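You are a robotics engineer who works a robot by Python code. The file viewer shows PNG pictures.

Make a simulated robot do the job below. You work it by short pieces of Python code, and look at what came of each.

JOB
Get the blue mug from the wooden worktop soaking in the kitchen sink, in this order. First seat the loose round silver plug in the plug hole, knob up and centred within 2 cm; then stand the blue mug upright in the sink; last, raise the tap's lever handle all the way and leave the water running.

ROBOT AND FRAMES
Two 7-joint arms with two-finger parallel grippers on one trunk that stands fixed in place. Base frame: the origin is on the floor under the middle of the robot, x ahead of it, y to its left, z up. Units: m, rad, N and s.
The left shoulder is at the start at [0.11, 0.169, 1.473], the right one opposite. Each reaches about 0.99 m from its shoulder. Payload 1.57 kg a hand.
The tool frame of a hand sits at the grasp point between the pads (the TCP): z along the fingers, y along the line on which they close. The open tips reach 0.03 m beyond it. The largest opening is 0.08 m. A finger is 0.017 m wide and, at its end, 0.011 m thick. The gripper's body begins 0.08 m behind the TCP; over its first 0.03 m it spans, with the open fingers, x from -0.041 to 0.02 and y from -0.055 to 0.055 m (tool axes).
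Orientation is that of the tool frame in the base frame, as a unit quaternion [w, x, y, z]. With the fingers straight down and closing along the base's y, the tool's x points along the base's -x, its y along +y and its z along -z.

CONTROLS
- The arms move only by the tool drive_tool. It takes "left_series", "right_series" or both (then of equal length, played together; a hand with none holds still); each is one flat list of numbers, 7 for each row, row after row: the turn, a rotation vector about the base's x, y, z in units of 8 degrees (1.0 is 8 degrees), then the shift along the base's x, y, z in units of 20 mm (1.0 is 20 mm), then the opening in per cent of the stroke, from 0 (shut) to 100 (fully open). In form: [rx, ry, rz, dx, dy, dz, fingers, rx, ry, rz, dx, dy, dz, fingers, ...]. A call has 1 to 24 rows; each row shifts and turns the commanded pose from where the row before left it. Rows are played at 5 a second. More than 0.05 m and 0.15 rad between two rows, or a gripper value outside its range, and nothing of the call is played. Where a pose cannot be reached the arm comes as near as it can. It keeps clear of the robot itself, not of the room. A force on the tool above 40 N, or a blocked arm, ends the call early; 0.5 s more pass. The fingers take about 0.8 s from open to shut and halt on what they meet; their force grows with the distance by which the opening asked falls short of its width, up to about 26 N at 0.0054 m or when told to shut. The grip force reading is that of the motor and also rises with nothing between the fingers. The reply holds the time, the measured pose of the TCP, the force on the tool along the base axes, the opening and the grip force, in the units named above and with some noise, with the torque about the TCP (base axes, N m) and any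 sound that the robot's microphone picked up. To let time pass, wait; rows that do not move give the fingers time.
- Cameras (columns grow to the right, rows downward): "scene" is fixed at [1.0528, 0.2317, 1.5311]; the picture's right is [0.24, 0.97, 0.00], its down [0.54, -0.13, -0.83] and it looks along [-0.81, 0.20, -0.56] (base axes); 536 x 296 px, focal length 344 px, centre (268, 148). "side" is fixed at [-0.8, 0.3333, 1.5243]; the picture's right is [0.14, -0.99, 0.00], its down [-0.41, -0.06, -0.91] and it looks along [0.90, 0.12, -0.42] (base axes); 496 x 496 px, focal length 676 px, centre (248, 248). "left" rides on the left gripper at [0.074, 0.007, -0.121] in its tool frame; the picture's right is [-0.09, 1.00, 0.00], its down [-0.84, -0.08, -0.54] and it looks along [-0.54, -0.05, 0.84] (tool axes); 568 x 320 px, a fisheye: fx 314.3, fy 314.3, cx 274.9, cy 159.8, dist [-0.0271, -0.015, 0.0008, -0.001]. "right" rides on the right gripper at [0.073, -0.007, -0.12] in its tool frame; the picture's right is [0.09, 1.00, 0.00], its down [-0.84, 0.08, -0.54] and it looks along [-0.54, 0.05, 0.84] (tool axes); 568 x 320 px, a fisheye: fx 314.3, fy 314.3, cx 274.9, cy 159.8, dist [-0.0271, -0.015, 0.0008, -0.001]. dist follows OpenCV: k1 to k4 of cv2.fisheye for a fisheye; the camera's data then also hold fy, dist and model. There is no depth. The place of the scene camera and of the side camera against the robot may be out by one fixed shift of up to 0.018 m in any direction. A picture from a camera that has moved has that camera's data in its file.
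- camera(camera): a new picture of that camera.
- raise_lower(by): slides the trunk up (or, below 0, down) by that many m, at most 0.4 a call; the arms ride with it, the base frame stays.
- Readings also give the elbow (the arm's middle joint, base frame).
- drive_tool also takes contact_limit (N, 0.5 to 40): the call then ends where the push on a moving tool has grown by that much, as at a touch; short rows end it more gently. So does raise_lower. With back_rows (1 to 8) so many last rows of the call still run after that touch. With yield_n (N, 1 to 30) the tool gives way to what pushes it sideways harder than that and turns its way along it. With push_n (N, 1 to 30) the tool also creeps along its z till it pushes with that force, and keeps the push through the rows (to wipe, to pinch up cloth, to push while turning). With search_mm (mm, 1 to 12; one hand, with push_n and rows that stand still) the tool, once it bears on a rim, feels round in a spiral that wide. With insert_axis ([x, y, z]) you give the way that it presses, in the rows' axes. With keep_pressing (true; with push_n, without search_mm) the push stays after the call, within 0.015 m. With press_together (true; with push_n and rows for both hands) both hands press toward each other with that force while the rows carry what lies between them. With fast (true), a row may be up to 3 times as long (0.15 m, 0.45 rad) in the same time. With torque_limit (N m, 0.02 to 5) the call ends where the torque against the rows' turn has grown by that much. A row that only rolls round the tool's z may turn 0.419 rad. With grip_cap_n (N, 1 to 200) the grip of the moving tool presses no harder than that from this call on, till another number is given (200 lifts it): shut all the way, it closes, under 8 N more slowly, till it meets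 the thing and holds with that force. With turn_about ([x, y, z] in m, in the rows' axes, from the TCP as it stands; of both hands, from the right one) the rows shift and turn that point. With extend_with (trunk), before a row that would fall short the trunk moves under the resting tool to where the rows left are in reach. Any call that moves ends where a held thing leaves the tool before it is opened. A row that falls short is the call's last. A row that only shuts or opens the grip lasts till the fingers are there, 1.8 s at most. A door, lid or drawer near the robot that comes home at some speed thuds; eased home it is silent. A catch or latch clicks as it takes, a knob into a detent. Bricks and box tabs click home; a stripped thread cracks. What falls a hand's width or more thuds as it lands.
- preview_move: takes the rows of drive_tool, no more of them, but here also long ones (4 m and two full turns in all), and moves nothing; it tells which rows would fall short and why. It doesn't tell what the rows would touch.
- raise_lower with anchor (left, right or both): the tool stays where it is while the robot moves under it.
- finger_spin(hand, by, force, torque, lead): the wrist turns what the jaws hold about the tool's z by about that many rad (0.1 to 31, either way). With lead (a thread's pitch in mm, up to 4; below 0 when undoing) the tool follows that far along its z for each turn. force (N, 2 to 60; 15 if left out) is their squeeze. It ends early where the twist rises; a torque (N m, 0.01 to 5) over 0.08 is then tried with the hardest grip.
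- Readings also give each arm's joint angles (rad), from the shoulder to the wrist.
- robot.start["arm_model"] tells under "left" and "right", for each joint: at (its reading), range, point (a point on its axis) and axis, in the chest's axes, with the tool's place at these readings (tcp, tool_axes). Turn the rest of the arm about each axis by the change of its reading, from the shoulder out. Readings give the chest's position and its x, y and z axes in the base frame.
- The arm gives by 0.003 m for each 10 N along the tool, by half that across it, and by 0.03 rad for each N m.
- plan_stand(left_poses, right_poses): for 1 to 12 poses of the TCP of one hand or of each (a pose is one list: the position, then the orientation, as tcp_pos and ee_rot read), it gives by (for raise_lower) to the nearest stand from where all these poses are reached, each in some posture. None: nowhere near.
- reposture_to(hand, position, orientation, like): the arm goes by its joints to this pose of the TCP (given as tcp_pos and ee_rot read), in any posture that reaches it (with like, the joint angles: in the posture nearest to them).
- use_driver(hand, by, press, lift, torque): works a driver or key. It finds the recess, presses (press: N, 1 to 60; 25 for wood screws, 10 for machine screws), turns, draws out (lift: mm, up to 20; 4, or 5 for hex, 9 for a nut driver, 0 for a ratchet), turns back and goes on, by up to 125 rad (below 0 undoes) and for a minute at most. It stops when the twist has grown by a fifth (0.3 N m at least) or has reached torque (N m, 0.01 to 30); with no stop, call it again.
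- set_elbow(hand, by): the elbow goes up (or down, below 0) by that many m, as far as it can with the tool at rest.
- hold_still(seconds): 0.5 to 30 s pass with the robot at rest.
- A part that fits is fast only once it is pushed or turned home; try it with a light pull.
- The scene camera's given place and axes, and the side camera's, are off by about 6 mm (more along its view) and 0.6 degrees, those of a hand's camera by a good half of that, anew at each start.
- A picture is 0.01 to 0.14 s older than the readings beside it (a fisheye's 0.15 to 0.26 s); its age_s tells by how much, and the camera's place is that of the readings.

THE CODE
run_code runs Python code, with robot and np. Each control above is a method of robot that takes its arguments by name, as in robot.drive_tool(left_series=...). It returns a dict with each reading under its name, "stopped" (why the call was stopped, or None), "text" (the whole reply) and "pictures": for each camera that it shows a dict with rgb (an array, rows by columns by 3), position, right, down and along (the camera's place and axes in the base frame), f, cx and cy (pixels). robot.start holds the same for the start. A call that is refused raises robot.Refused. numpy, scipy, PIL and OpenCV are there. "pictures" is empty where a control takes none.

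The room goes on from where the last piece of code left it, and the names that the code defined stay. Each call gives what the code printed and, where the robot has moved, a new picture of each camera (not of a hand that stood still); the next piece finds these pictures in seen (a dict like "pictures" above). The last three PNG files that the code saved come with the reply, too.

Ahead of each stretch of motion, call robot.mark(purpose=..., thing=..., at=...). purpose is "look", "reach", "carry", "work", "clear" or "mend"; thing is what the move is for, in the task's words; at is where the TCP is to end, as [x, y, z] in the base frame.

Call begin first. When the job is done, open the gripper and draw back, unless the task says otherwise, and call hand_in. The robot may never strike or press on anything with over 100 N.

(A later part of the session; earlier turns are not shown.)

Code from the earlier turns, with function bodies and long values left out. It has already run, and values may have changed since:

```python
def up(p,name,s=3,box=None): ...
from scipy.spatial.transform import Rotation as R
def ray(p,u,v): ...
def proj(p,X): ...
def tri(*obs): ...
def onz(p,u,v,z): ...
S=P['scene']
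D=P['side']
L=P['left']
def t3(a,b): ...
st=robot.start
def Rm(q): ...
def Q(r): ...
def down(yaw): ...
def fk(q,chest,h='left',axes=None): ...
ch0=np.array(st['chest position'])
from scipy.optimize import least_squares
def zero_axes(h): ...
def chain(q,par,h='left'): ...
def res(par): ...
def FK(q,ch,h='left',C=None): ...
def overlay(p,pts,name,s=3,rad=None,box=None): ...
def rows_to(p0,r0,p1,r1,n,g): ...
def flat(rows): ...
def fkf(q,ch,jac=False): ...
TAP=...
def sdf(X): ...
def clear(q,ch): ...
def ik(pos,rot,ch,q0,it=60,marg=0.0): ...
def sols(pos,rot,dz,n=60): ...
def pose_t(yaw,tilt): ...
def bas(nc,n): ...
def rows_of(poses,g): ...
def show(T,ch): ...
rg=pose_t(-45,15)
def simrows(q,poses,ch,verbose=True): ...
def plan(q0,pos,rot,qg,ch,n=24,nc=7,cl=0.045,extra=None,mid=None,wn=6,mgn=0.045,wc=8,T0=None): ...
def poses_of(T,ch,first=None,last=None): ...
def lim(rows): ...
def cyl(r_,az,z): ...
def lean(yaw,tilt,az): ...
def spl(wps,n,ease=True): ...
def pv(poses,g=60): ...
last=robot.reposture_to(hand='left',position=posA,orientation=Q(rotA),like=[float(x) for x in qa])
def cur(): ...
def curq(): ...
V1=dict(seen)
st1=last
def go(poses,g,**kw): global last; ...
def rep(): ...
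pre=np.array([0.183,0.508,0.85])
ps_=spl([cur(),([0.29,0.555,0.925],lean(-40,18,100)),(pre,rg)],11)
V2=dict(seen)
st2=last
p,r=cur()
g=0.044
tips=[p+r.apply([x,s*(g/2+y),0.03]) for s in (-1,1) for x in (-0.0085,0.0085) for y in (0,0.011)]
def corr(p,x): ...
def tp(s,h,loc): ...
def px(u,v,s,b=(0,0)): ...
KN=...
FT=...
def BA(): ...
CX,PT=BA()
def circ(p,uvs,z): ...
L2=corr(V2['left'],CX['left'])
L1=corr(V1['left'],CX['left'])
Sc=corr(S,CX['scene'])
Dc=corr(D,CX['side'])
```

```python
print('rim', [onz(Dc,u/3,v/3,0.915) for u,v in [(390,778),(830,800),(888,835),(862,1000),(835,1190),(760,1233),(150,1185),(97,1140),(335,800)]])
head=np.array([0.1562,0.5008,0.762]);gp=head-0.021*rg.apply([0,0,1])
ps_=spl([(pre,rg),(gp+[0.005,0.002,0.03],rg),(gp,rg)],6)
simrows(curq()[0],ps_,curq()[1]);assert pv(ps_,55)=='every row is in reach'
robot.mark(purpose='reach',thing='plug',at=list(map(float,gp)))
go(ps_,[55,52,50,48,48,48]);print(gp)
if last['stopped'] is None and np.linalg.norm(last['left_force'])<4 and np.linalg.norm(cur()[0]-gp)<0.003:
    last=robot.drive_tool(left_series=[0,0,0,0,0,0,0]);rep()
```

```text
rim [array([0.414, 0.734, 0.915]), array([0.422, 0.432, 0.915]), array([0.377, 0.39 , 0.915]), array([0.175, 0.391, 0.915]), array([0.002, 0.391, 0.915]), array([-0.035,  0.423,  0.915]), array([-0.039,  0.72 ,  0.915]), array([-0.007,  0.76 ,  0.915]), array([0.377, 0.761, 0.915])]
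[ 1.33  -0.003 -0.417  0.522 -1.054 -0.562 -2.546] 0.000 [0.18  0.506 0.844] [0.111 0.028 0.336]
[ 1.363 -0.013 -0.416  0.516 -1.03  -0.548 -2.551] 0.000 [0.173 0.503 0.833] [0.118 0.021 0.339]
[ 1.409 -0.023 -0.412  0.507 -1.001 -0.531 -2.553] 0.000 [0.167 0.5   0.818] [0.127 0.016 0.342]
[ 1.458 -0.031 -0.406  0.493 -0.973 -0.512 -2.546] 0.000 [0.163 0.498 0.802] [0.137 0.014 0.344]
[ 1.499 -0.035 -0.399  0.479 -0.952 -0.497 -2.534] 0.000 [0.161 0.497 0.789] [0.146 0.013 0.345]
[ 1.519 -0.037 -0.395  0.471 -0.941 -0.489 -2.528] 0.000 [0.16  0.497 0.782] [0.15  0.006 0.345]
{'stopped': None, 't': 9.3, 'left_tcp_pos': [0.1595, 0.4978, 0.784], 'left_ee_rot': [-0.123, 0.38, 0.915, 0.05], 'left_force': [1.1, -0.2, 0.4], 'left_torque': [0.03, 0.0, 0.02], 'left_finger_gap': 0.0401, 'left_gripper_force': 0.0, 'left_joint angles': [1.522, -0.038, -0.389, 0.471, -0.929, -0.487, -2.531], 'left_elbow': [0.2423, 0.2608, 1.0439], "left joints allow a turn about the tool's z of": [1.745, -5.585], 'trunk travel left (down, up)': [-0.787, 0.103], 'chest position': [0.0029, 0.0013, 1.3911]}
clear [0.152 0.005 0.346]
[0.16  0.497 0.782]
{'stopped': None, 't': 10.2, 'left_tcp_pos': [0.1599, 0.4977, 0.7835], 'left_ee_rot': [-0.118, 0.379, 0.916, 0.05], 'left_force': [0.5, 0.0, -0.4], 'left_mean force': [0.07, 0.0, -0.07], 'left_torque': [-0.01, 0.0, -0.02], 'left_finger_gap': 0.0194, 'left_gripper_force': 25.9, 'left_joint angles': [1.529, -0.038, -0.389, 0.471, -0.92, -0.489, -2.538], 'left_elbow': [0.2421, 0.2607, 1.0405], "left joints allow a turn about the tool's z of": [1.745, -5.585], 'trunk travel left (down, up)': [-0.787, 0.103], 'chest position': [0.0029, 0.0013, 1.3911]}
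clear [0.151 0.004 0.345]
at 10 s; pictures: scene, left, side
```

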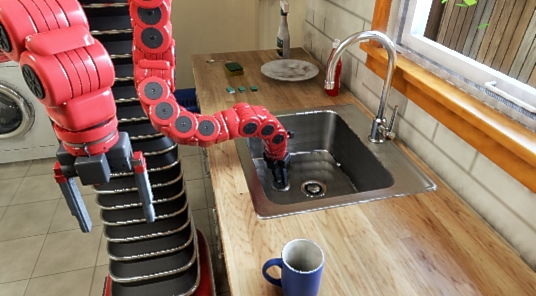

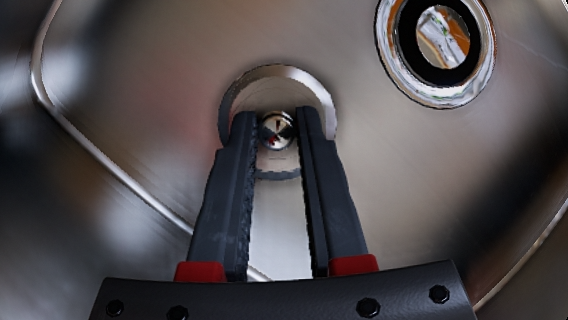

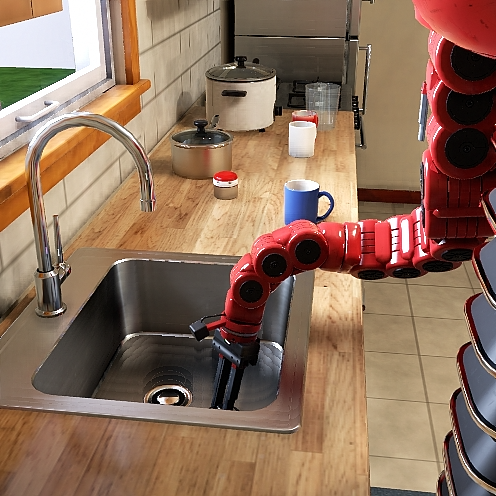

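```python
V3=dict(seen);L3=corr(V3['left'],CX['left'])
def ring(c,r_,n=24): return [np.array(c)+[r_*np.cos(a),r_*np.sin(a),0] for a in np.linspace(0,2*np.pi,n,endpoint=False)]
overlay(L3,ring(PT['drain'],0.0458)+ring(PT['drain'],0.02)+ring([0.1562,0.5008,0.749],0.027)+[PT['knob']],'a.png',5,None,(200,0,510,200))
TAP[:,1]-=0.002
dv=np.array([PT['drain'][0]-0.1562,PT['drain'][1]-0.5008,0]);dp=gp+dv
ps_=spl([(gp,rg),(gp+0.06*dv+[0,0,0.018],rg),(gp+0.5*dv+[0,0,0.03],rg),(gp+0.94*dv+[0,0,0.022],rg),(dp+[0,0,0.011],rg)],10)
simrows(curq()[0],ps_,curq()[1]);print(pv(ps_,0))
```

```text
[ 1.499 -0.033 -0.395  0.476 -0.947 -0.498 -2.526] 0.000 [0.161 0.499 0.789] [0.143 0.013 0.344]
[ 1.474 -0.025 -0.399  0.484 -0.962 -0.512 -2.534] 0.000 [0.162 0.503 0.8  ] [0.133 0.02  0.339]
[ 1.472 -0.012 -0.398  0.48  -0.971 -0.522 -2.526] 0.000 [0.166 0.514 0.808] [0.119 0.03  0.328]
[ 1.495  0.005 -0.394  0.464 -0.97  -0.525 -2.502] 0.000 [0.172 0.529 0.811] [0.106 0.035 0.313]
[ 1.527  0.024 -0.39   0.441 -0.965 -0.524 -2.467] 0.000 [0.178 0.547 0.812] [0.093 0.036 0.296]
[ 1.56   0.043 -0.387  0.416 -0.957 -0.523 -2.428] 0.000 [0.185 0.564 0.813] [0.081 0.037 0.278]
[ 1.592  0.062 -0.383  0.391 -0.947 -0.52  -2.387] 0.000 [0.191 0.581 0.813] [0.072 0.036 0.262]
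[ 1.627  0.078 -0.379  0.363 -0.931 -0.512 -2.341] 0.000 [0.196 0.594 0.808] [0.068 0.032 0.249]
[ 1.656  0.088 -0.373  0.34  -0.915 -0.5   -2.3  ] 0.000 [0.198 0.601 0.799] [0.067 0.023 0.241]
[ 1.67   0.092 -0.369  0.327 -0.906 -0.493 -2.278] 0.000 [0.199 0.604 0.793] [0.068 0.017 0.238]
every row is in reach
at 10 s; pictures: scene, side, a.png
```

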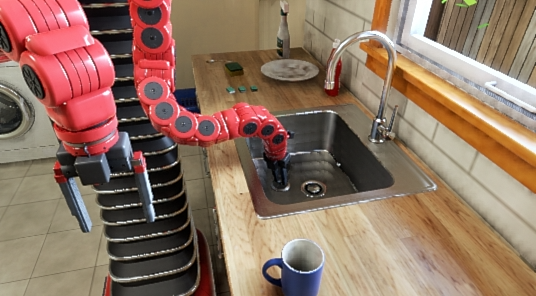

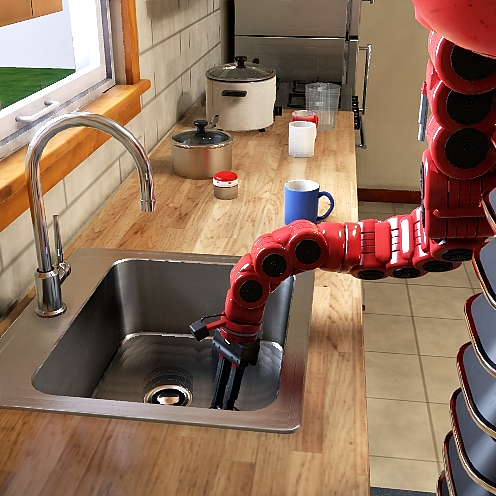

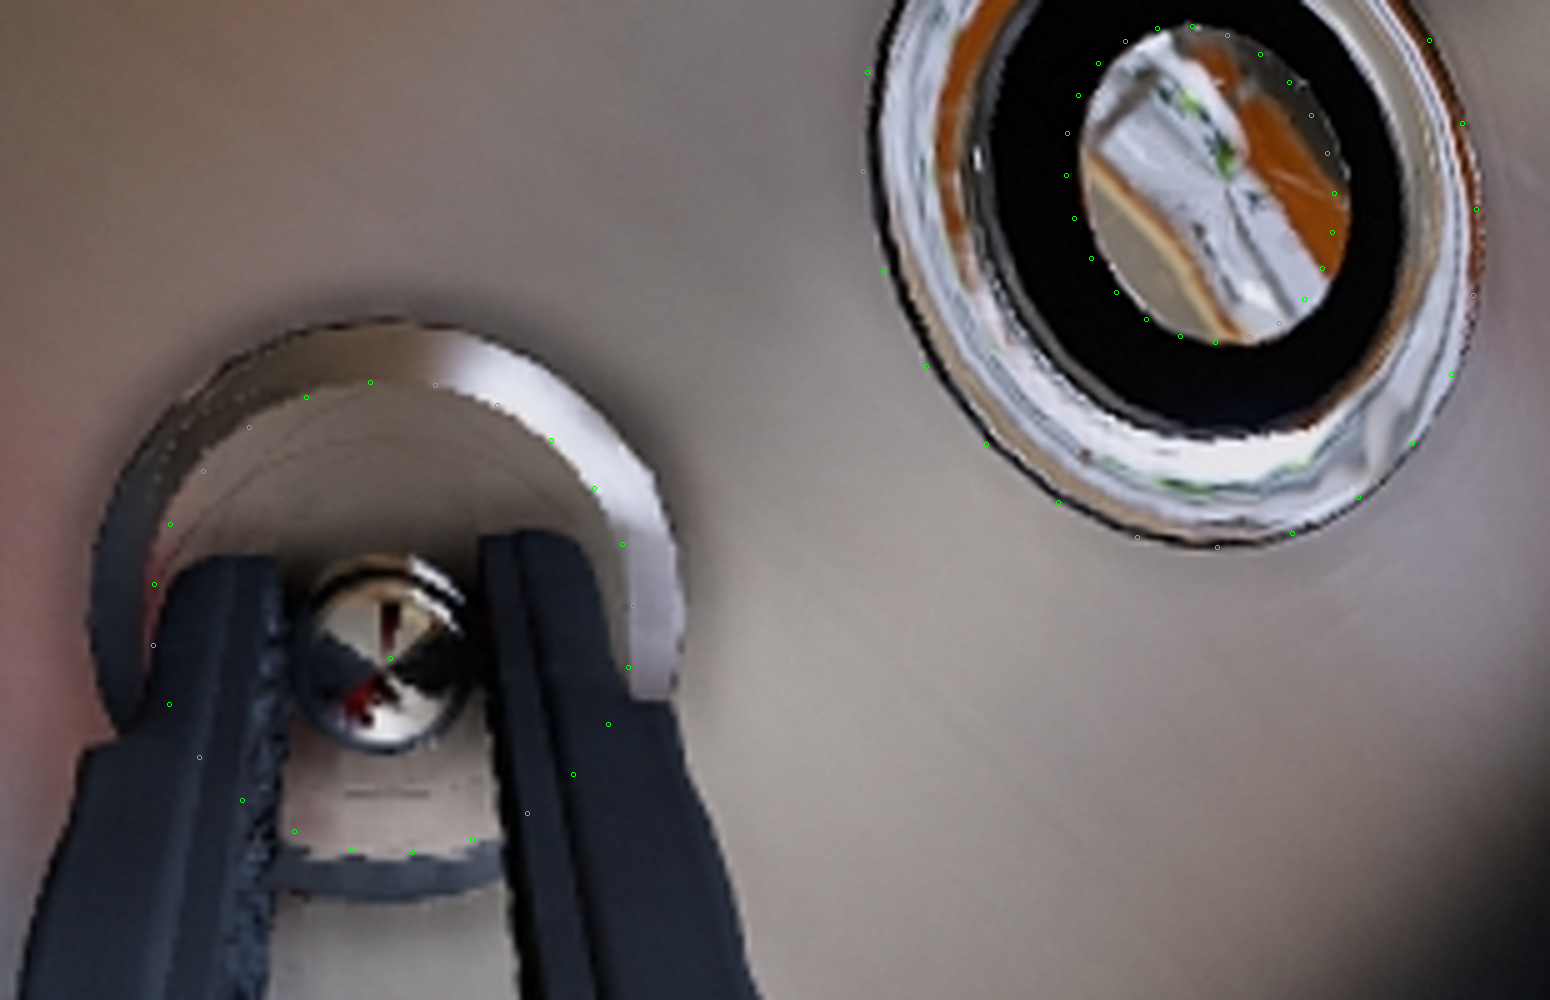

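```python
robot.mark(purpose='carry',thing='plug',at=list(map(float,dp)))
go(ps_,0);V4=dict(last['pictures'])
if last['stopped'] is None and last['left_finger_gap']>0.015:
    last=robot.drive_tool(left_series=[0,0,0,0,0,-0.125,0]*7,contact_limit=4);rep()
L4=corr(V4['left'],CX['left']);overlay(L4,ring(PT['drain'],0.0458),'a.png',5,None,(170,20,390,220))
```

```text
{'stopped': None, 't': 13.0, 'left_tcp_pos': [0.1994, 0.606, 0.7925], 'left_ee_rot': [-0.12, 0.38, 0.916, 0.052], 'left_force': [0.8, -0.1, -0.6], 'left_torque': [0.03, -0.01, 0.03], 'left_finger_gap': 0.0194, 'left_gripper_force': 26.4, 'left_joint angles': [1.658, 0.089, -0.356, 0.332, -0.876, -0.49, -2.283], 'left_elbow': [0.2364, 0.3646, 1.0576], "left joints allow a turn about the tool's z of": [0.698, -5.236], 'trunk travel left (down, up)': [-0.787, 0.103], 'chest position': [0.003, 0.0018, 1.3914]}
clear [0.071 0.014 0.239]
{'stopped': "stopped in row 7 (left hand): the force on the tool changed by as much as was asked; the commanded pose now lies on the row's line, as far along as the tool got", 't': 14.8, 'left_tcp_pos': [0.1999, 0.6041, 0.7835], 'left_ee_rot': [-0.12, 0.38, 0.916, 0.052], 'left_force': [0.1, 0.5, 0.2], 'left_torque': [-0.03, -0.02, -0.05], 'left_finger_gap': 0.0194, 'left_gripper_force': 25.4, 'left_joint angles': [1.665, 0.091, -0.346, 0.321, -0.859, -0.482, -2.264], 'left_elbow': [0.2326, 0.3629, 1.0537], "left joints allow a turn about the tool's z of": [0.698, -5.236], 'trunk travel left (down, up)': [-0.788, 0.102], 'chest position': [0.0035, 0.0025, 1.3922], 'stopped in row 7 (left hand)': "the force on the tool changed by as much as was asked; the commanded pose now lies on the row's line, as far along as the tool got"}
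clear [0.075 0.005 0.239]
Traceback (most recent call last):
  File "code22", line 5, in <module>
    L4=corr(V4['left'],CX['left']);overlay(L4,ring(PT['drain'],0.0458),'a.png',5,None,(170,20,390,220))
            ~~^^^^^^^^
KeyError: 'left'
at 15 s; pictures: scene, left, side
```

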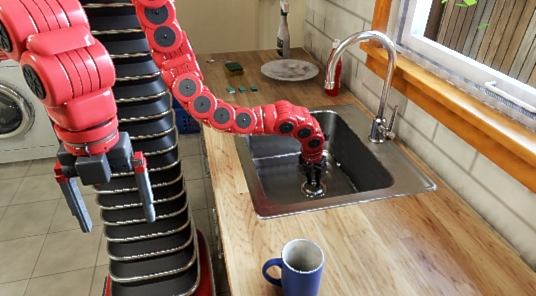

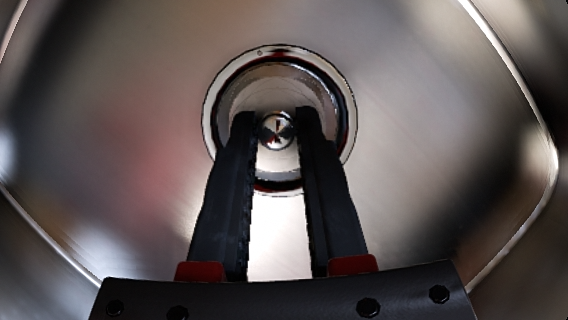

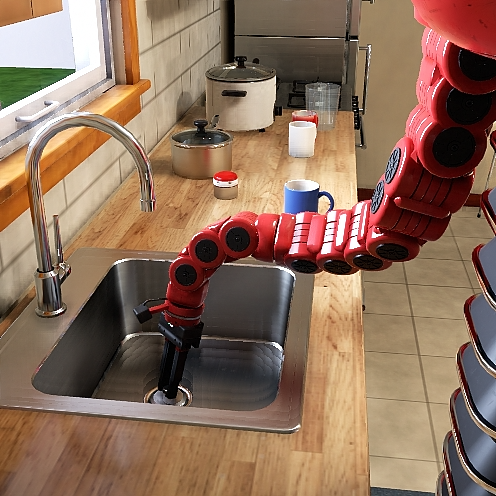

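```python
V4=dict(seen);L4=corr(V4['left'],CX['left']);overlay(L4,ring(PT['drain'],0.0458)+ring(PT['drain']+[0,0,0.006],0.027),'a.png',5,None,(170,20,390,220))
Lc=corr(L,CX['left'])
print('handle',tri((Lc,752/3,195/3),(Dc,1002/3,612/3),(Sc,787/3,812/3)))
print('rim',circ(Lc,[px(*a,3) for a in [(842,228),(1054,228),(945,128),(948,333),(872,160),(1022,160),(1020,303),(875,303)]],1.006))
print('stick base',tri((Dc,415/7,190+512/7),(Sc,389.5,131.3)))
print('stub end',tri((Dc,440/7,190+555/7),(Sc,391.0,136)))
mug=PT['mug'];mg=np.array([mug[0]-0.0375,mug[1],0.995]);rm=down(-90)
for dz in (0,0.05,0.1):
    o=np.array([0,0,-dz])
    out=spl([cur(),(np.array([0.225,0.59,0.83]),rg),(np.array([0.33,0.61,0.93])+o*.7,lean(-55,14,80)),(np.array([0.44,0.60,1.01])+o,lean(-66,12,55)),(np.array([0.57,0.49,1.06])+o,lean(-82,5,35)),(mg+[0,0,0.06]+o,rm)],12,False)
    back=spl([(mg+[0,0,0.035]+o,rm),(np.array([0.50,0.57,1.03])+o,down(-75)),(np.array([0.35,0.665,1.02])+o,down(-60)),(np.array([0.31,0.62,0.9])+o,down(-60)),(np.array([0.29,0.56,0.825])+o,down(-60))],10,False)
    ps_=out+[(mg+o,rm)]+back
    print(dz,pv(ps_));simrows(curq()[0],ps_,curq()[1])
```

```text
handle (array([0.646, 0.323, 0.97 ]), [0.0002, 0.0004, 0.0002])
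rim [0.6574, 0.3977, 0.04]
stick base (array([0.254, 0.814, 0.979]), [0.0002, 0.0002])
stub end (array([0.263, 0.815, 0.965]), [0.0029, 0.0029])
0 every row is in reach
[ 1.529  0.087 -0.387  0.377 -0.962 -0.538 -2.295] 0.000 [0.225 0.59  0.83 ] [0.068 0.053 0.252]
[ 1.45   0.097 -0.42   0.408 -1.001 -0.568 -2.354] 0.000 [0.256 0.59  0.869] [0.062 0.09  0.251]
[ 1.425  0.115 -0.454  0.418 -0.99  -0.582 -2.416] 0.000 [0.294 0.601 0.902] [0.064 0.089 0.229]
[ 1.428  0.141 -0.485  0.409 -0.964 -0.595 -2.446] 0.000 [0.335 0.611 0.934] [0.071 0.045 0.206]
[ 1.432  0.175 -0.512  0.386 -0.948 -0.615 -2.423] 0.000 [0.376 0.614 0.966] [0.098 0.026 0.19 ]
[ 1.441  0.214 -0.539  0.352 -0.922 -0.636 -2.358] 0.000 [0.418 0.607 0.996] [0.139 0.053 0.186]
[ 1.451  0.254 -0.563  0.31  -0.862 -0.655 -2.265] 0.000 [0.46  0.591 1.022] [0.185 0.065 0.195]
[ 1.444  0.295 -0.576  0.269 -0.756 -0.668 -2.158] 0.000 [0.501 0.564 1.041] [0.22  0.086 0.215]
[ 1.395  0.336 -0.567  0.236 -0.617 -0.677 -2.057] 0.000 [0.539 0.529 1.054] [0.234 0.1   0.244]
[ 1.312  0.37  -0.545  0.209 -0.489 -0.681 -1.974] 0.000 [0.571 0.489 1.06 ] [0.241 0.107 0.279]
[ 1.215  0.396 -0.522  0.186 -0.385 -0.68  -1.905] 0.000 [0.597 0.444 1.059] [0.25  0.108 0.32 ]
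[ 1.094  0.42  -0.485  0.162 -0.284 -0.675 -1.845] 0.000 [0.62  0.397 1.055] [0.262 0.105 0.364]
[ 1.097  0.396 -0.473  0.129 -0.319 -0.614 -1.847] 0.000 [0.62  0.397 0.995] [0.262 0.045 0.364]
[ 1.102  0.409 -0.485  0.149 -0.305 -0.65  -1.847] 0.000 [0.62  0.397 1.03 ] [0.261 0.08  0.364]
[ 1.193  0.396 -0.482  0.162 -0.34  -0.657 -1.907] 0.000 [0.591 0.449 1.026] [0.247 0.076 0.312]
[ 1.263  0.388 -0.461  0.175 -0.352 -0.664 -1.963] 0.000 [0.559 0.5   1.025] [0.227 0.075 0.262]
[ 1.328  0.383 -0.434  0.192 -0.357 -0.677 -2.018] 0.000 [0.52  0.55  1.027] [0.199 0.077 0.213]
[ 1.469  0.39  -0.444  0.189 -0.347 -0.68  -2.032] 0.000 [0.469 0.598 1.035] [0.159 0.085 0.167]
[ 1.619  0.396 -0.459  0.183 -0.338 -0.68  -2.038] 0.000 [0.412 0.639 1.041] [0.117 0.091 0.129]
[ 1.72   0.378 -0.468  0.193 -0.391 -0.68  -2.079] 0.000 [0.363 0.663 1.03 ] [0.082 0.084 0.108]
[ 1.807  0.323 -0.506  0.206 -0.552 -0.66  -2.161] 0.000 [0.331 0.66  0.989] [0.058 0.066 0.114]
[ 1.863  0.237 -0.548  0.223 -0.782 -0.621 -2.281] 0.000 [0.315 0.636 0.927] [0.047 0.063 0.158]
[ 1.849  0.152 -0.557  0.259 -0.96  -0.582 -2.415] 0.000 [0.303 0.6   0.871] [0.05  0.071 0.206]
[ 1.806  0.084 -0.548  0.3   -1.042 -0.547 -2.523] 0.000 [0.29  0.56  0.825] [0.071 0.048 0.246]
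0.05 every row is in reach
[ 1.533  0.087 -0.385  0.375 -0.96  -0.537 -2.294] 0.000 [0.224 0.59  0.828] [0.068 0.052 0.252]
[ 1.471  0.094 -0.419  0.398 -0.984 -0.557 -2.342] 0.000 [0.258 0.592 0.859] [0.065 0.081 0.251]
[ 1.472  0.108 -0.453  0.395 -0.953 -0.556 -2.391] 0.000 [0.3   0.603 0.881] [0.07  0.079 0.236]
[ 1.49   0.13  -0.484  0.375 -0.915 -0.557 -2.407] 0.000 [0.344 0.612 0.902] [0.084 0.035 0.216]
[ 1.496  0.161 -0.51   0.347 -0.897 -0.571 -2.373] 0.000 [0.387 0.613 0.928] [ 0.113 -0.011  0.201]
[ 1.497  0.198 -0.535  0.312 -0.876 -0.591 -2.304] 0.000 [0.429 0.604 0.953] [0.15  0.011 0.195]
[ 1.496  0.236 -0.558  0.272 -0.827 -0.607 -2.218] 0.000 [0.469 0.586 0.976] [0.188 0.02  0.201]
[ 1.479  0.276 -0.571  0.233 -0.739 -0.618 -2.122] 0.000 [0.508 0.558 0.993] [0.215 0.038 0.22 ]
[ 1.426  0.316 -0.565  0.201 -0.621 -0.625 -2.032] 0.000 [0.543 0.524 1.005] [0.232 0.051 0.248]
[ 1.339  0.349 -0.546  0.176 -0.509 -0.628 -1.959] 0.000 [0.573 0.485 1.01 ] [0.241 0.057 0.282]
[ 1.233  0.375 -0.519  0.155 -0.414 -0.628 -1.898] 0.000 [0.598 0.442 1.009] [0.25  0.058 0.322]
[ 1.104  0.401 -0.479  0.132 -0.313 -0.623 -1.844] 0.000 [0.62  0.397 1.005] [0.261 0.055 0.364]
[ 1.06   0.39  -0.431  0.093 -0.302 -0.556 -1.839] 0.000 [0.62  0.397 0.945] [ 0.262 -0.005  0.37 ]
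[ 1.095  0.395 -0.465  0.116 -0.314 -0.595 -1.841] 0.000 [0.62  0.397 0.98 ] [0.261 0.03  0.365]
[ 1.19   0.383 -0.462  0.128 -0.344 -0.602 -1.898] 0.000 [0.591 0.449 0.976] [0.245 0.026 0.315]
[ 1.264  0.375 -0.443  0.141 -0.353 -0.609 -1.953] 0.000 [0.559 0.5   0.975] [0.224 0.025 0.265]
[ 1.333  0.368 -0.42   0.16  -0.358 -0.622 -2.007] 0.000 [0.52  0.55  0.977] [0.195 0.027 0.216]
[ 1.405  0.36  -0.394  0.187 -0.367 -0.645 -2.063] 0.000 [0.469 0.598 0.985] [0.158 0.035 0.169]
[ 1.466  0.352 -0.36   0.213 -0.364 -0.666 -2.113] 0.000 [0.412 0.639 0.991] [0.114 0.041 0.131]
[ 1.512  0.335 -0.329  0.234 -0.371 -0.671 -2.161] 0.000 [0.363 0.663 0.98 ] [0.077 0.038 0.112]
[ 1.525  0.293 -0.309  0.256 -0.412 -0.656 -2.226] 0.000 [0.331 0.66  0.939] [0.052 0.047 0.131]
[ 1.511  0.235 -0.292  0.276 -0.455 -0.622 -2.29 ] 0.000 [0.315 0.636 0.877] [0.046 0.063 0.171]
[ 1.49   0.177 -0.277  0.297 -0.481 -0.589 -2.337] 0.000 [0.303 0.6   0.821] [0.055 0.044 0.206]
[ 1.472  0.124 -0.266  0.318 -0.495 -0.56  -2.368] 0.000 [0.29  0.56  0.775] [ 0.089 -0.002  0.246]
0.1 every row is in reach
[ 1.535  0.087 -0.384  0.375 -0.958 -0.536 -2.293] 0.000 [0.223 0.591 0.827] [0.068 0.051 0.252]
[ 1.494  0.092 -0.416  0.387 -0.968 -0.544 -2.328] 0.000 [0.258 0.593 0.849] [0.07 0.07 0.25]
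[ 1.524  0.102 -0.447  0.367 -0.914 -0.526 -2.357] 0.000 [0.304 0.604 0.856] [0.079 0.063 0.238]
[ 1.558  0.122 -0.473  0.333 -0.864 -0.515 -2.357] 0.000 [0.351 0.613 0.866] [0.096 0.027 0.226]
[ 1.564  0.153 -0.497  0.299 -0.844 -0.523 -2.312] 0.000 [0.395 0.612 0.885] [ 0.121 -0.019  0.219]
[ 1.558  0.19  -0.521  0.263 -0.823 -0.54  -2.239] 0.000 [0.436 0.601 0.908] [ 0.153 -0.034  0.212]
[ 1.547  0.229 -0.542  0.224 -0.777 -0.554 -2.154] 0.000 [0.476 0.582 0.929] [ 0.183 -0.027  0.216]
[ 1.516  0.27  -0.552  0.186 -0.693 -0.562 -2.064] 0.000 [0.513 0.555 0.945] [ 0.207 -0.01   0.231]
[ 1.447  0.31  -0.545  0.156 -0.586 -0.567 -1.986] 0.000 [0.546 0.521 0.956] [0.224 0.002 0.256]
[ 1.347  0.343 -0.524  0.134 -0.485 -0.57  -1.925] 0.000 [0.575 0.483 0.96 ] [0.236 0.008 0.289]
[ 1.227  0.369 -0.493  0.115 -0.396 -0.569 -1.874] 0.000 [0.599 0.441 0.959] [0.248 0.008 0.327]
[ 1.08   0.395 -0.446  0.093 -0.299 -0.563 -1.833] 0.000 [0.62  0.397 0.955] [0.26  0.005 0.368]
[ 0.957  0.398 -0.35   0.047 -0.242 -0.489 -1.838] 0.000 [0.62  0.397 0.895] [ 0.267 -0.055  0.382]
[ 1.046  0.397 -0.416  0.071 -0.277 -0.531 -1.828] 0.000 [0.62  0.397 0.93 ] [ 0.261 -0.02   0.373]
[ 1.151  0.388 -0.416  0.08  -0.298 -0.535 -1.876] 0.000 [0.591 0.449 0.926] [ 0.241 -0.024  0.324]
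[ 1.234  0.381 -0.402  0.09  -0.303 -0.54  -1.926] 0.000 [0.559 0.5   0.925] [ 0.218 -0.025  0.276]
[ 1.319  0.373 -0.387  0.107 -0.312 -0.554 -1.976] 0.000 [0.52  0.55  0.927] [ 0.187 -0.023  0.229]
[ 1.411  0.36  -0.374  0.138 -0.332 -0.579 -2.031] 0.000 [0.469 0.598 0.935] [ 0.149 -0.015  0.183]
[ 1.483  0.347 -0.349  0.169 -0.34  -0.603 -2.084] 0.000 [0.412 0.639 0.941] [ 0.105 -0.009  0.145]
[ 1.532  0.33  -0.319  0.189 -0.345 -0.608 -2.131] 0.000 [0.363 0.663 0.93 ] [0.067 0.015 0.132]
[ 1.554  0.293 -0.297  0.202 -0.372 -0.588 -2.182] 0.000 [0.331 0.66  0.889] [0.045 0.047 0.146]
[ 1.553  0.245 -0.279  0.208 -0.405 -0.548 -2.229] 0.000 [0.315 0.636 0.827] [0.045 0.043 0.171]
[ 1.543  0.194 -0.262  0.219 -0.432 -0.51  -2.265] 0.000 [0.303 0.6   0.771] [ 0.074 -0.006  0.206]
[ 1.533  0.145 -0.247  0.234 -0.45  -0.479 -2.291] 0.000 [0.29  0.56  0.725] [ 0.116 -0.052  0.246]
at 15 s; pictures: scene, side, a.png
```

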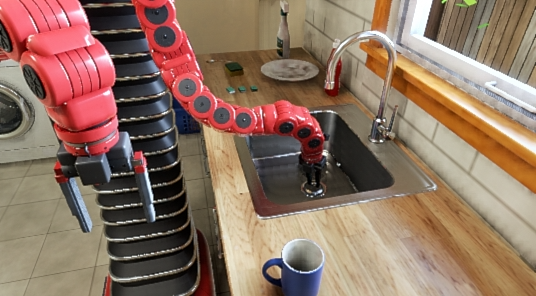

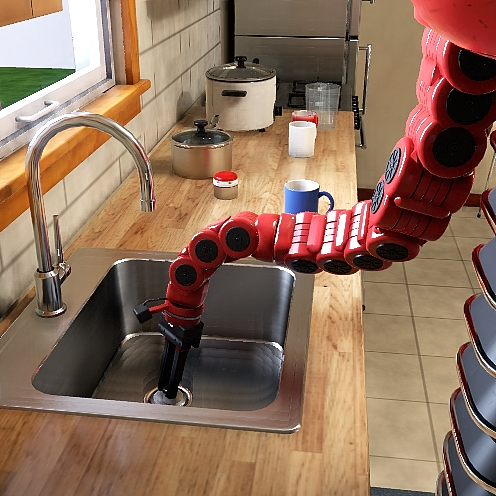

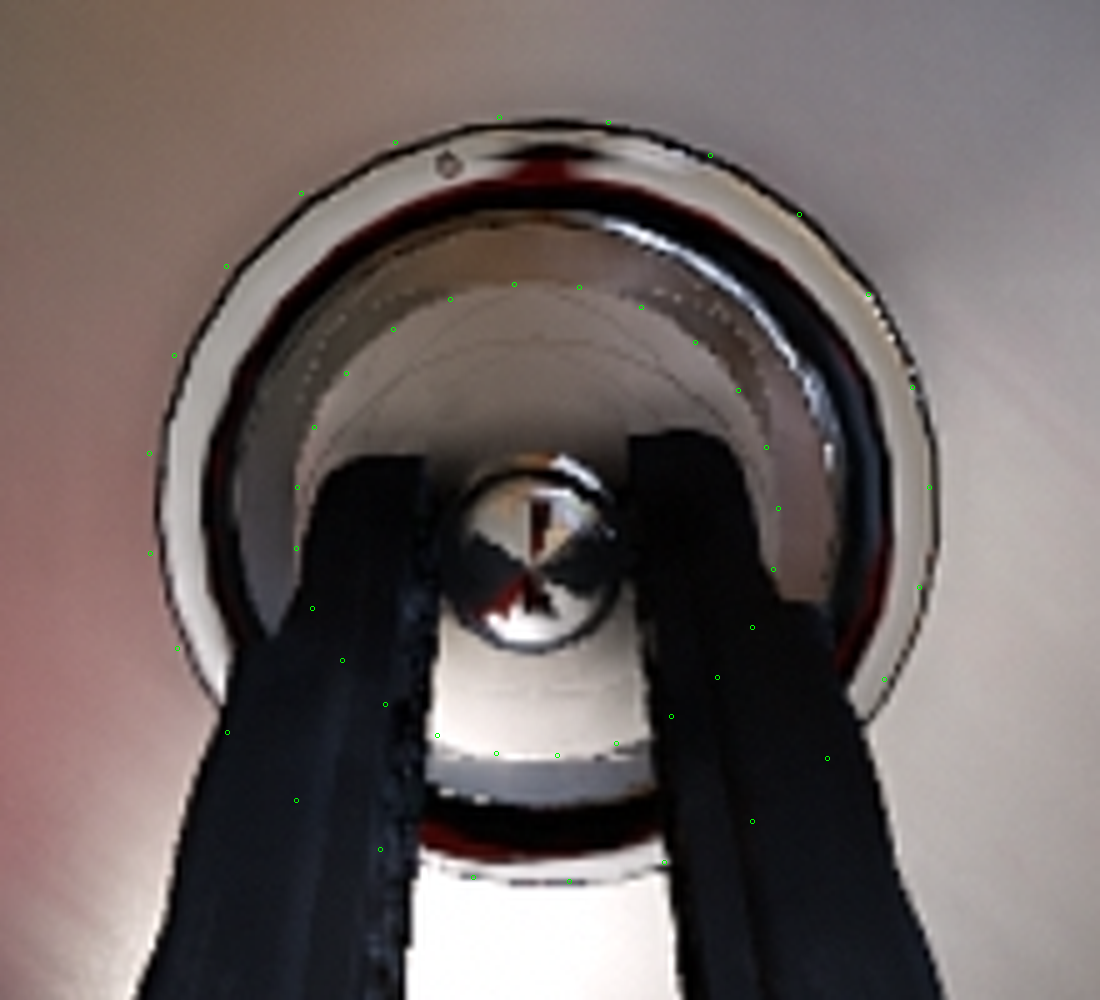

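```python
c0=cur();e1=np.array([0.222,0.592,0.835])
ps_=[c0]+spl([c0,(c0[0]+[0.006,-0.005,0.024],rg),(e1,rg)],4)
assert pv(ps_,45)=='every row is in reach'
robot.mark(purpose='clear',thing='plug',at=list(map(float,e1)))
go(ps_,45)
pm=mg+[0,0,0.06]
out=spl([cur(),(np.array([0.325,0.605,0.935]),lean(-55,14,80)),(np.array([0.44,0.60,1.015]),lean(-66,13,55)),(np.array([0.57,0.49,1.062]),lean(-82,5,35)),(pm,rm)],18)
simrows(curq()[0],out,curq()[1]);print(pv(out+spl([(pm,rm),(mg,rm)],5)[1:],45),lim(rows_of(out,45)))
```

```text
{'stopped': None, 't': 16.6, 'left_tcp_pos': [0.2212, 0.5948, 0.835], 'left_ee_rot': [-0.12, 0.38, 0.916, 0.049], 'left_force': [-0.4, 0.0, 0.8], 'left_torque': [0.03, 0.0, 0.03], 'left_finger_gap': 0.0363, 'left_gripper_force': 0.0, 'left_joint angles': [1.522, 0.091, -0.37, 0.384, -0.927, -0.546, -2.313], 'left_elbow': [0.2603, 0.3517, 1.0729], "left joints allow a turn about the tool's z of": [0.698, -5.236], 'trunk travel left (down, up)': [-0.788, 0.102], 'chest position': [0.0036, 0.0022, 1.3923]}
clear [0.059 0.058 0.247]
[ 1.502  0.094 -0.381  0.39  -0.934 -0.555 -2.33 ] 0.000 [0.231 0.596 0.845] [0.056 0.068 0.247]
[ 1.471  0.098 -0.4    0.407 -0.939 -0.566 -2.377] 0.000 [0.249 0.598 0.864] [0.052 0.085 0.245]
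[ 1.435  0.106 -0.422  0.422 -0.944 -0.581 -2.423] 0.000 [0.273 0.6   0.888] [0.053 0.101 0.235]
[ 1.404  0.119 -0.442  0.431 -0.948 -0.595 -2.455] 0.000 [0.298 0.602 0.911] [0.06  0.083 0.223]
[ 1.382  0.135 -0.46   0.431 -0.952 -0.608 -2.469] 0.000 [0.324 0.605 0.934] [0.062 0.056 0.212]
[ 1.372  0.157 -0.478  0.422 -0.951 -0.621 -2.462] 0.000 [0.352 0.607 0.956] [0.076 0.035 0.202]
[ 1.374  0.181 -0.495  0.404 -0.943 -0.632 -2.436] 0.000 [0.38  0.609 0.977] [0.1   0.037 0.194]
[ 1.385  0.206 -0.514  0.379 -0.924 -0.643 -2.394] 0.000 [0.41  0.607 0.997] [0.129 0.055 0.19 ]
[ 1.399  0.233 -0.532  0.35  -0.892 -0.652 -2.339] 0.000 [0.439 0.6   1.014] [0.16  0.06  0.191]
[ 1.409  0.259 -0.548  0.321 -0.846 -0.662 -2.274] 0.000 [0.467 0.588 1.029] [0.192 0.073 0.198]
[ 1.41   0.286 -0.559  0.291 -0.78  -0.67  -2.202] 0.000 [0.495 0.571 1.042] [0.219 0.086 0.211]
[ 1.396  0.314 -0.561  0.264 -0.695 -0.677 -2.127] 0.000 [0.521 0.549 1.052] [0.233 0.096 0.228]
[ 1.372  0.342 -0.56   0.236 -0.598 -0.681 -2.051] 0.000 [0.545 0.523 1.058] [0.237 0.104 0.249]
[ 1.331  0.368 -0.551  0.212 -0.501 -0.681 -1.982] 0.000 [0.566 0.495 1.062] [0.239 0.109 0.274]
[ 1.268  0.388 -0.535  0.195 -0.424 -0.681 -1.931] 0.000 [0.585 0.466 1.062] [0.245 0.11  0.3  ]
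[ 1.195  0.403 -0.516  0.18  -0.361 -0.679 -1.89 ] 0.000 [0.601 0.435 1.06 ] [0.251 0.108 0.328]
[ 1.132  0.414 -0.497  0.168 -0.31  -0.676 -1.859] 0.000 [0.614 0.41  1.057] [0.258 0.106 0.352]
[ 1.097  0.421 -0.486  0.161 -0.283 -0.674 -1.844] 0.000 [0.62  0.397 1.055] [0.262 0.105 0.364]
every row is in reach (np.float64(0.06766826079356884), np.float64(0.035611091582433134))
at 17 s; pictures: scene, left, side
```

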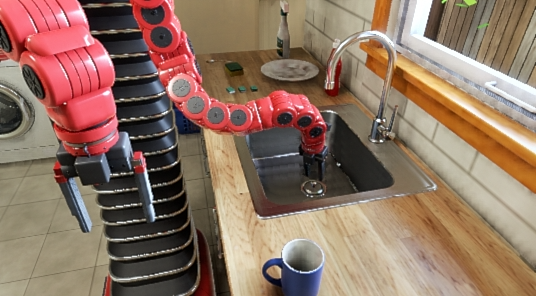

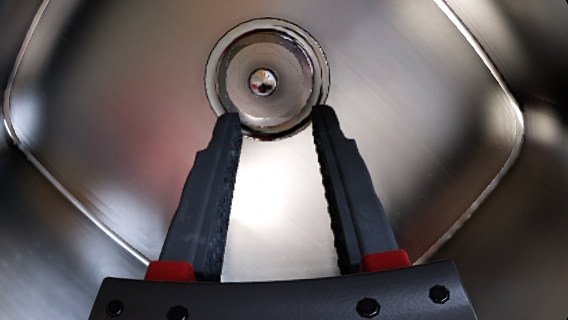

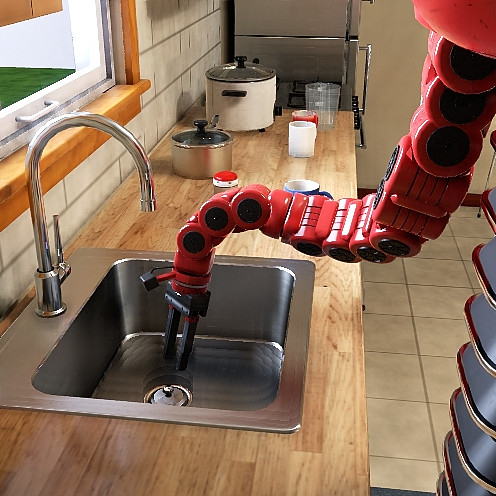

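```python
V5=dict(seen)
robot.mark(purpose='reach',thing='blue mug',at=list(map(float,pm)))
go(out,45);
c=robot.camera(camera='left')['pictures']['left'];L6=corr(c,CX['left'])
overlay(L6,ring(mug,0.04),'a.png',3)
overlay(corr(V5['left'],CX['left']),ring(PT['drain'],0.0458)+[PT['drain']+[0,0,0.022]],'b.png',5,None,(190,0,350,160))
```

```text
{'stopped': None, 't': 21.0, 'left_tcp_pos': [0.6213, 0.3951, 1.0561], 'left_ee_rot': [0.0, 0.705, 0.709, 0.003], 'left_force': [0.3, 0.6, -0.4], 'left_torque': [-0.01, -0.02, 0.0], 'left_finger_gap': 0.0363, 'left_gripper_force': 0.1, 'left_joint angles': [1.251, 0.48, -0.564, 0.082, -0.129, -0.611, -1.728], 'left_elbow': [0.4218, 0.359, 1.3071], "left joints allow a turn about the tool's z of": [1.222, -4.712], 'trunk travel left (down, up)': [-0.788, 0.102], 'chest position': [0.0036, 0.002, 1.3923]}
clear [0.246 0.105 0.369]
at 21 s; pictures: scene, left, side, a.png, b.png
```

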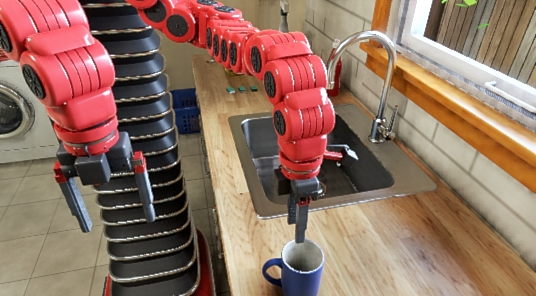

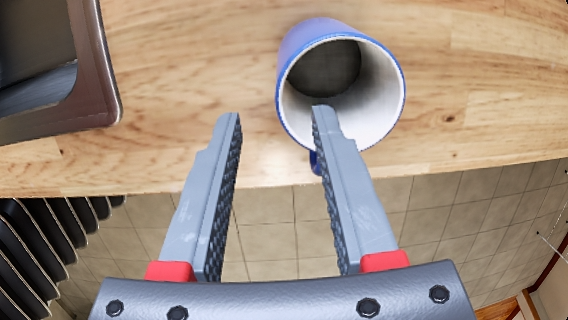

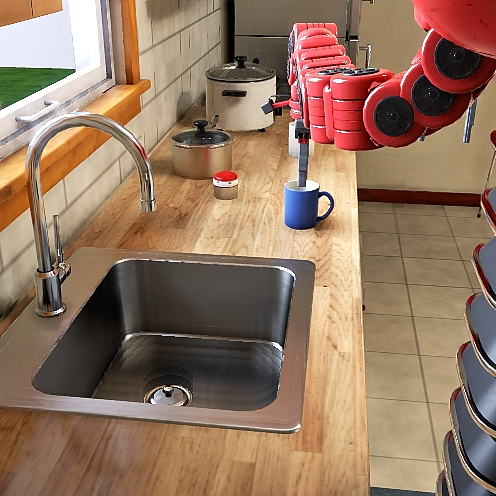

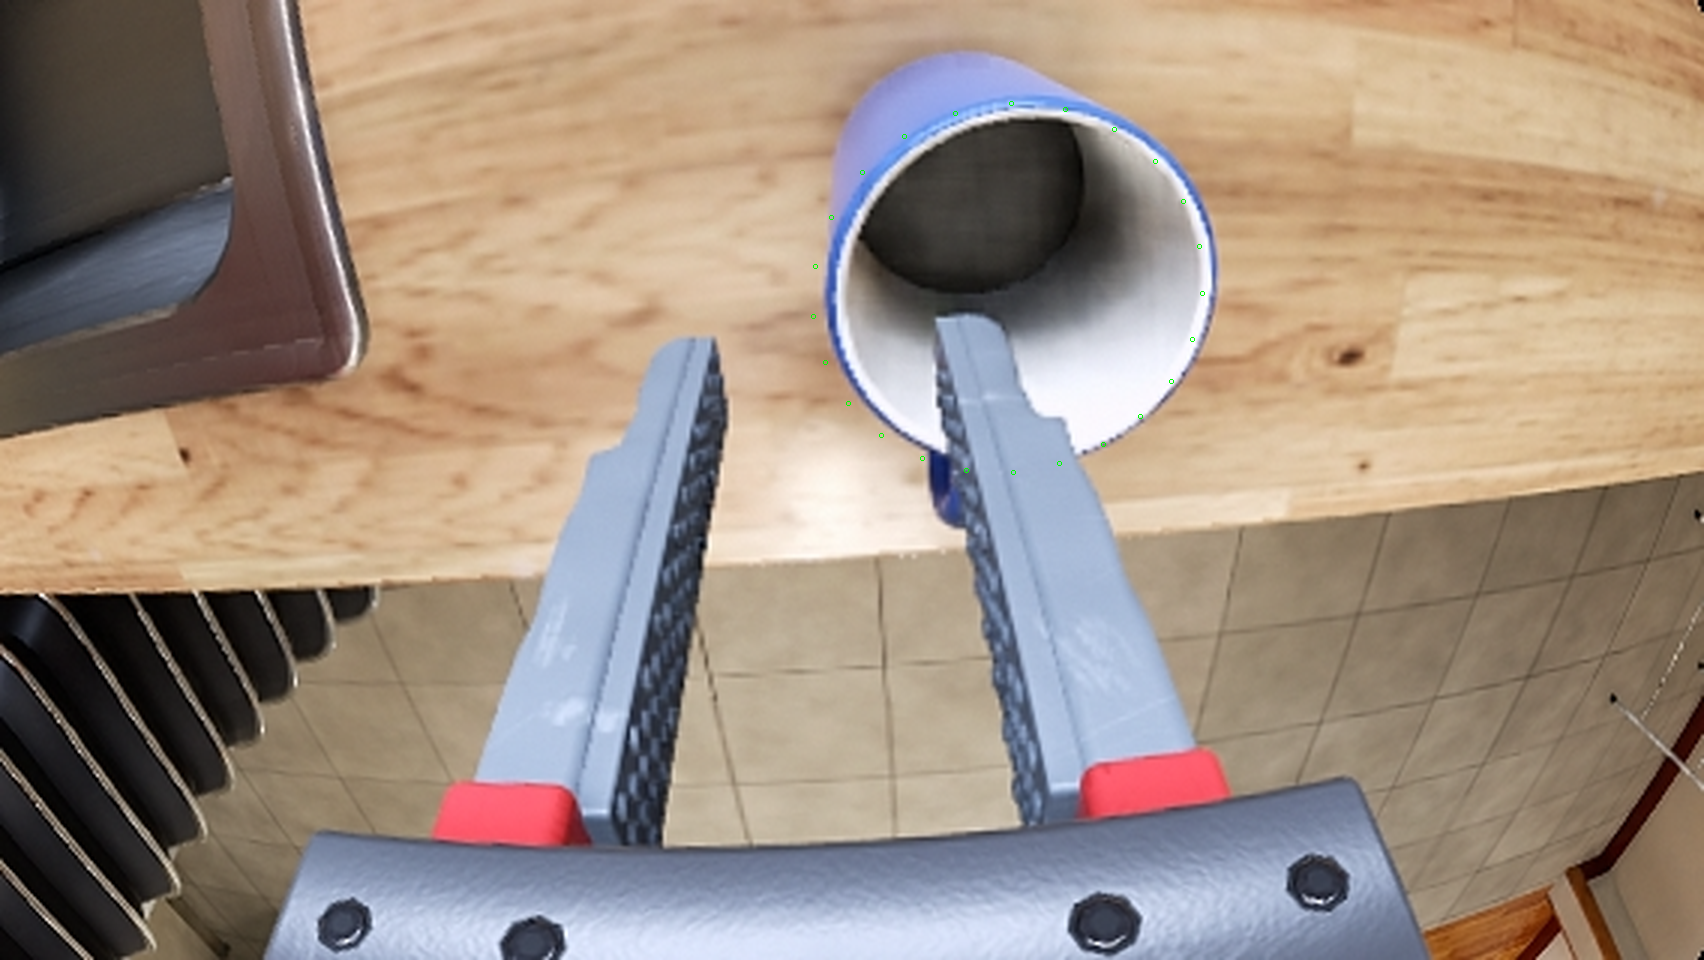

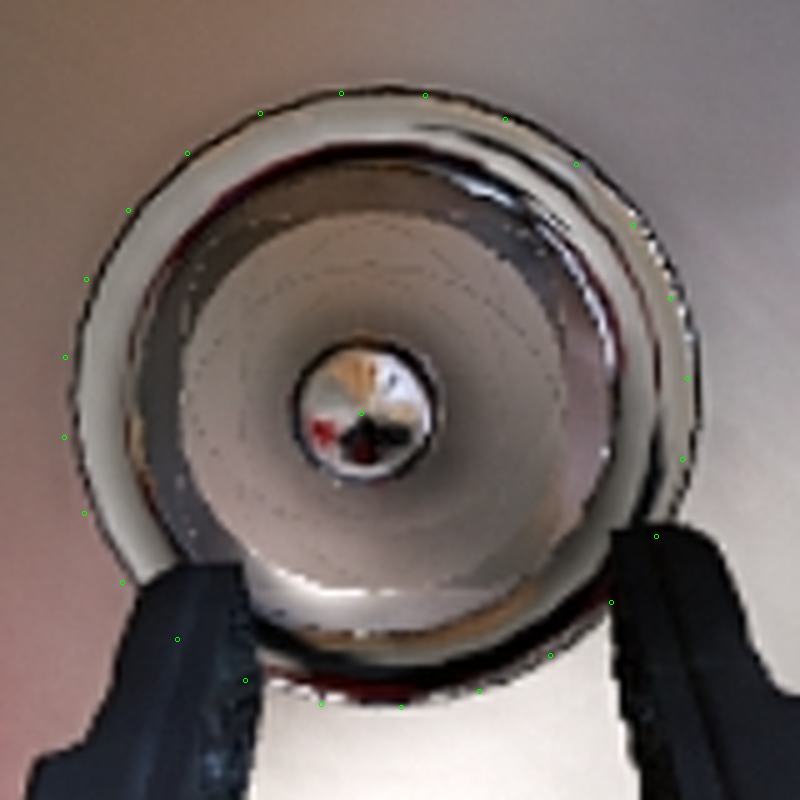

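```python
cm=circ(L6,[px(*a,3) for a in [(826,290),(1217,265),(1030,97),(880,418),(1160,405),(1160,145),(885,165)]],1.006);print(cm)
mg=np.array([cm[0]-0.0375-0.0005,cm[1],0.995]);print(mg)
dn_=spl([cur(),(mg,rm)],2,False)
def backpath(n,mid=(0.35,0.665,1.02),low=(0.31,0.62,0.9),end=(0.29,0.57,0.84),tl=0):
    return spl([(mg,rm),(mg+[-0.008,0.015,0.028],rm),(np.array([0.51,0.56,1.028]),lean(-78,tl*.6,45)),(np.array(mid),lean(-70,tl,65)),(np.array(low),lean(-70,tl*.5,65)),(np.array(end),down(-70))],n)
for kw in [{},dict(tl=6),dict(mid=(0.34,0.65,1.01)),dict(mid=(0.335,0.63,1.01),low=(0.305,0.59,0.92),tl=6),dict(mid=(0.335,0.61,1.01),low=(0.305,0.58,0.92),tl=10)]:
    b=backpath(22,**kw);print(kw,pv(dn_+b[1:],0))
    T=simrows(curq()[0],dn_+b[1:],curq()[1],False);print(T[[10,14,18,23]],np.array([[c.min() for c in clear(q,ch0)] for q in T]).min(0))
```

```text
[0.6602, 0.3984, 0.04]
[0.622 0.398 0.995]
{} every row is in reach
[[ 1.617  0.468 -0.52   0.073 -0.148 -0.591 -1.935]
 [ 1.87   0.463 -0.536  0.081 -0.165 -0.601 -2.075]
 [ 2.114  0.479 -0.628 -0.036 -0.13  -0.462 -2.055]
 [ 1.942  0.569 -0.628 -0.256  0.229 -0.2   -2.1  ]] [0.029 0.045 0.102]
{'tl': 6} every row is in reach
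[[ 1.764  0.465 -0.613  0.06  -0.192 -0.558 -1.897]
 [ 1.947  0.359 -0.628  0.158 -0.531 -0.627 -2.19 ]
 [ 1.966  0.218 -0.628  0.215 -0.905 -0.599 -2.474]
 [ 1.917  0.084 -0.603  0.271 -1.135 -0.543 -2.685]] [0.047 0.045 0.114]
{'mid': (0.34, 0.65, 1.01)} every row is in reach
[[ 1.623  0.465 -0.532  0.073 -0.157 -0.591 -1.924]
 [ 1.974  0.454 -0.609  0.074 -0.2   -0.596 -2.043]
 [ 2.048  0.268 -0.628  0.153 -0.747 -0.603 -2.336]
 [ 1.974  0.075 -0.626  0.256 -1.185 -0.534 -2.678]] [0.045 0.045 0.117]
{'mid': (0.335, 0.63, 1.01), 'low': (0.305, 0.59, 0.92), 'tl': 6} every row is in reach
[[ 1.749  0.462 -0.62   0.06  -0.199 -0.559 -1.883]
 [ 1.755  0.267 -0.628  0.27  -0.884 -0.674 -2.429]
 [ 1.713  0.166 -0.621  0.342 -1.12  -0.64  -2.71 ]
 [ 1.805  0.099 -0.55   0.299 -1.032 -0.562 -2.692]] [0.049 0.045 0.146]
{'mid': (0.335, 0.61, 1.01), 'low': (0.305, 0.58, 0.92), 'tl': 10} every row is in reach
[[ 1.657  0.335 -0.628  0.176 -0.61  -0.629 -2.076]
 [ 1.574  0.219 -0.628  0.354 -1.09  -0.666 -2.604]
 [ 1.565  0.144 -0.603  0.403 -1.164 -0.635 -2.804]
 [ 1.763  0.104 -0.528  0.309 -0.99  -0.57  -2.692]] [0.053 0.045 0.174]
at 21 s; pictures: scene, side
```

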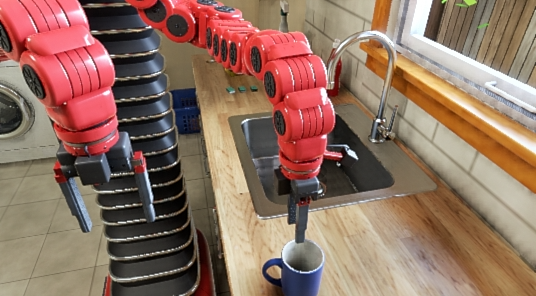

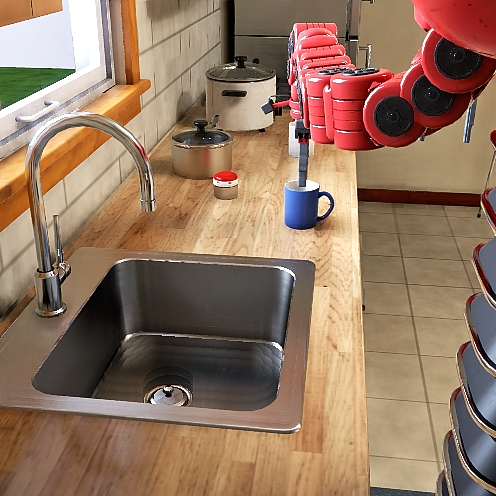

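```python
ps_=spl([(pm,rm),(mg+[0,0,0.03],rm),(mg,rm)],5)
robot.mark(purpose='reach',thing='blue mug',at=list(map(float,mg)))
go(ps_,[45,45,40,35,30])
if last['stopped'] is None and np.linalg.norm(last['left_force'])<4 and np.linalg.norm(cur()[0]-mg)<0.004:
    last=robot.drive_tool(left_series=[0,0,0,0,0,0,0]);rep()
```

```text
{'stopped': None, 't': 22.4, 'left_tcp_pos': [0.6226, 0.396, 0.9958], 'left_ee_rot': [-0.001, 0.706, 0.708, -0.002], 'left_force': [-0.3, -0.6, 0.2], 'left_torque': [-0.01, 0.02, -0.06], 'left_finger_gap': 0.0242, 'left_gripper_force': 0.0, 'left_joint angles': [1.185, 0.497, -0.513, 0.005, -0.066, -0.517, -1.726], 'left_elbow': [0.4351, 0.3662, 1.2917], "left joints allow a turn about the tool's z of": [1.222, -4.887], 'trunk travel left (down, up)': [-0.788, 0.102], 'chest position': [0.0037, 0.002, 1.3926]}
clear [0.249 0.044 0.367]
{'stopped': None, 't': 23.3, 'left_tcp_pos': [0.6228, 0.3974, 0.9957], 'left_ee_rot': [0.001, 0.705, 0.709, 0.003], 'left_force': [1.8, 1.3, 2.8], 'left_mean force': [0.16, 0.31, 1.39], 'left_torque': [0.03, -0.31, 0.05], 'left_finger_gap': 0.0056, 'left_gripper_force': 25.7, 'left_joint angles': [1.199, 0.497, -0.52, 0.005, -0.066, -0.515, -1.724], 'left_elbow': [0.434, 0.3669, 1.2937], "left joints allow a turn about the tool's z of": [1.222, -4.887], 'trunk travel left (down, up)': [-0.788, 0.102], 'chest position': [0.0035, 0.0018, 1.3927]}
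clear [0.248 0.044 0.366]
at 23 s; pictures: scene, left, side
```

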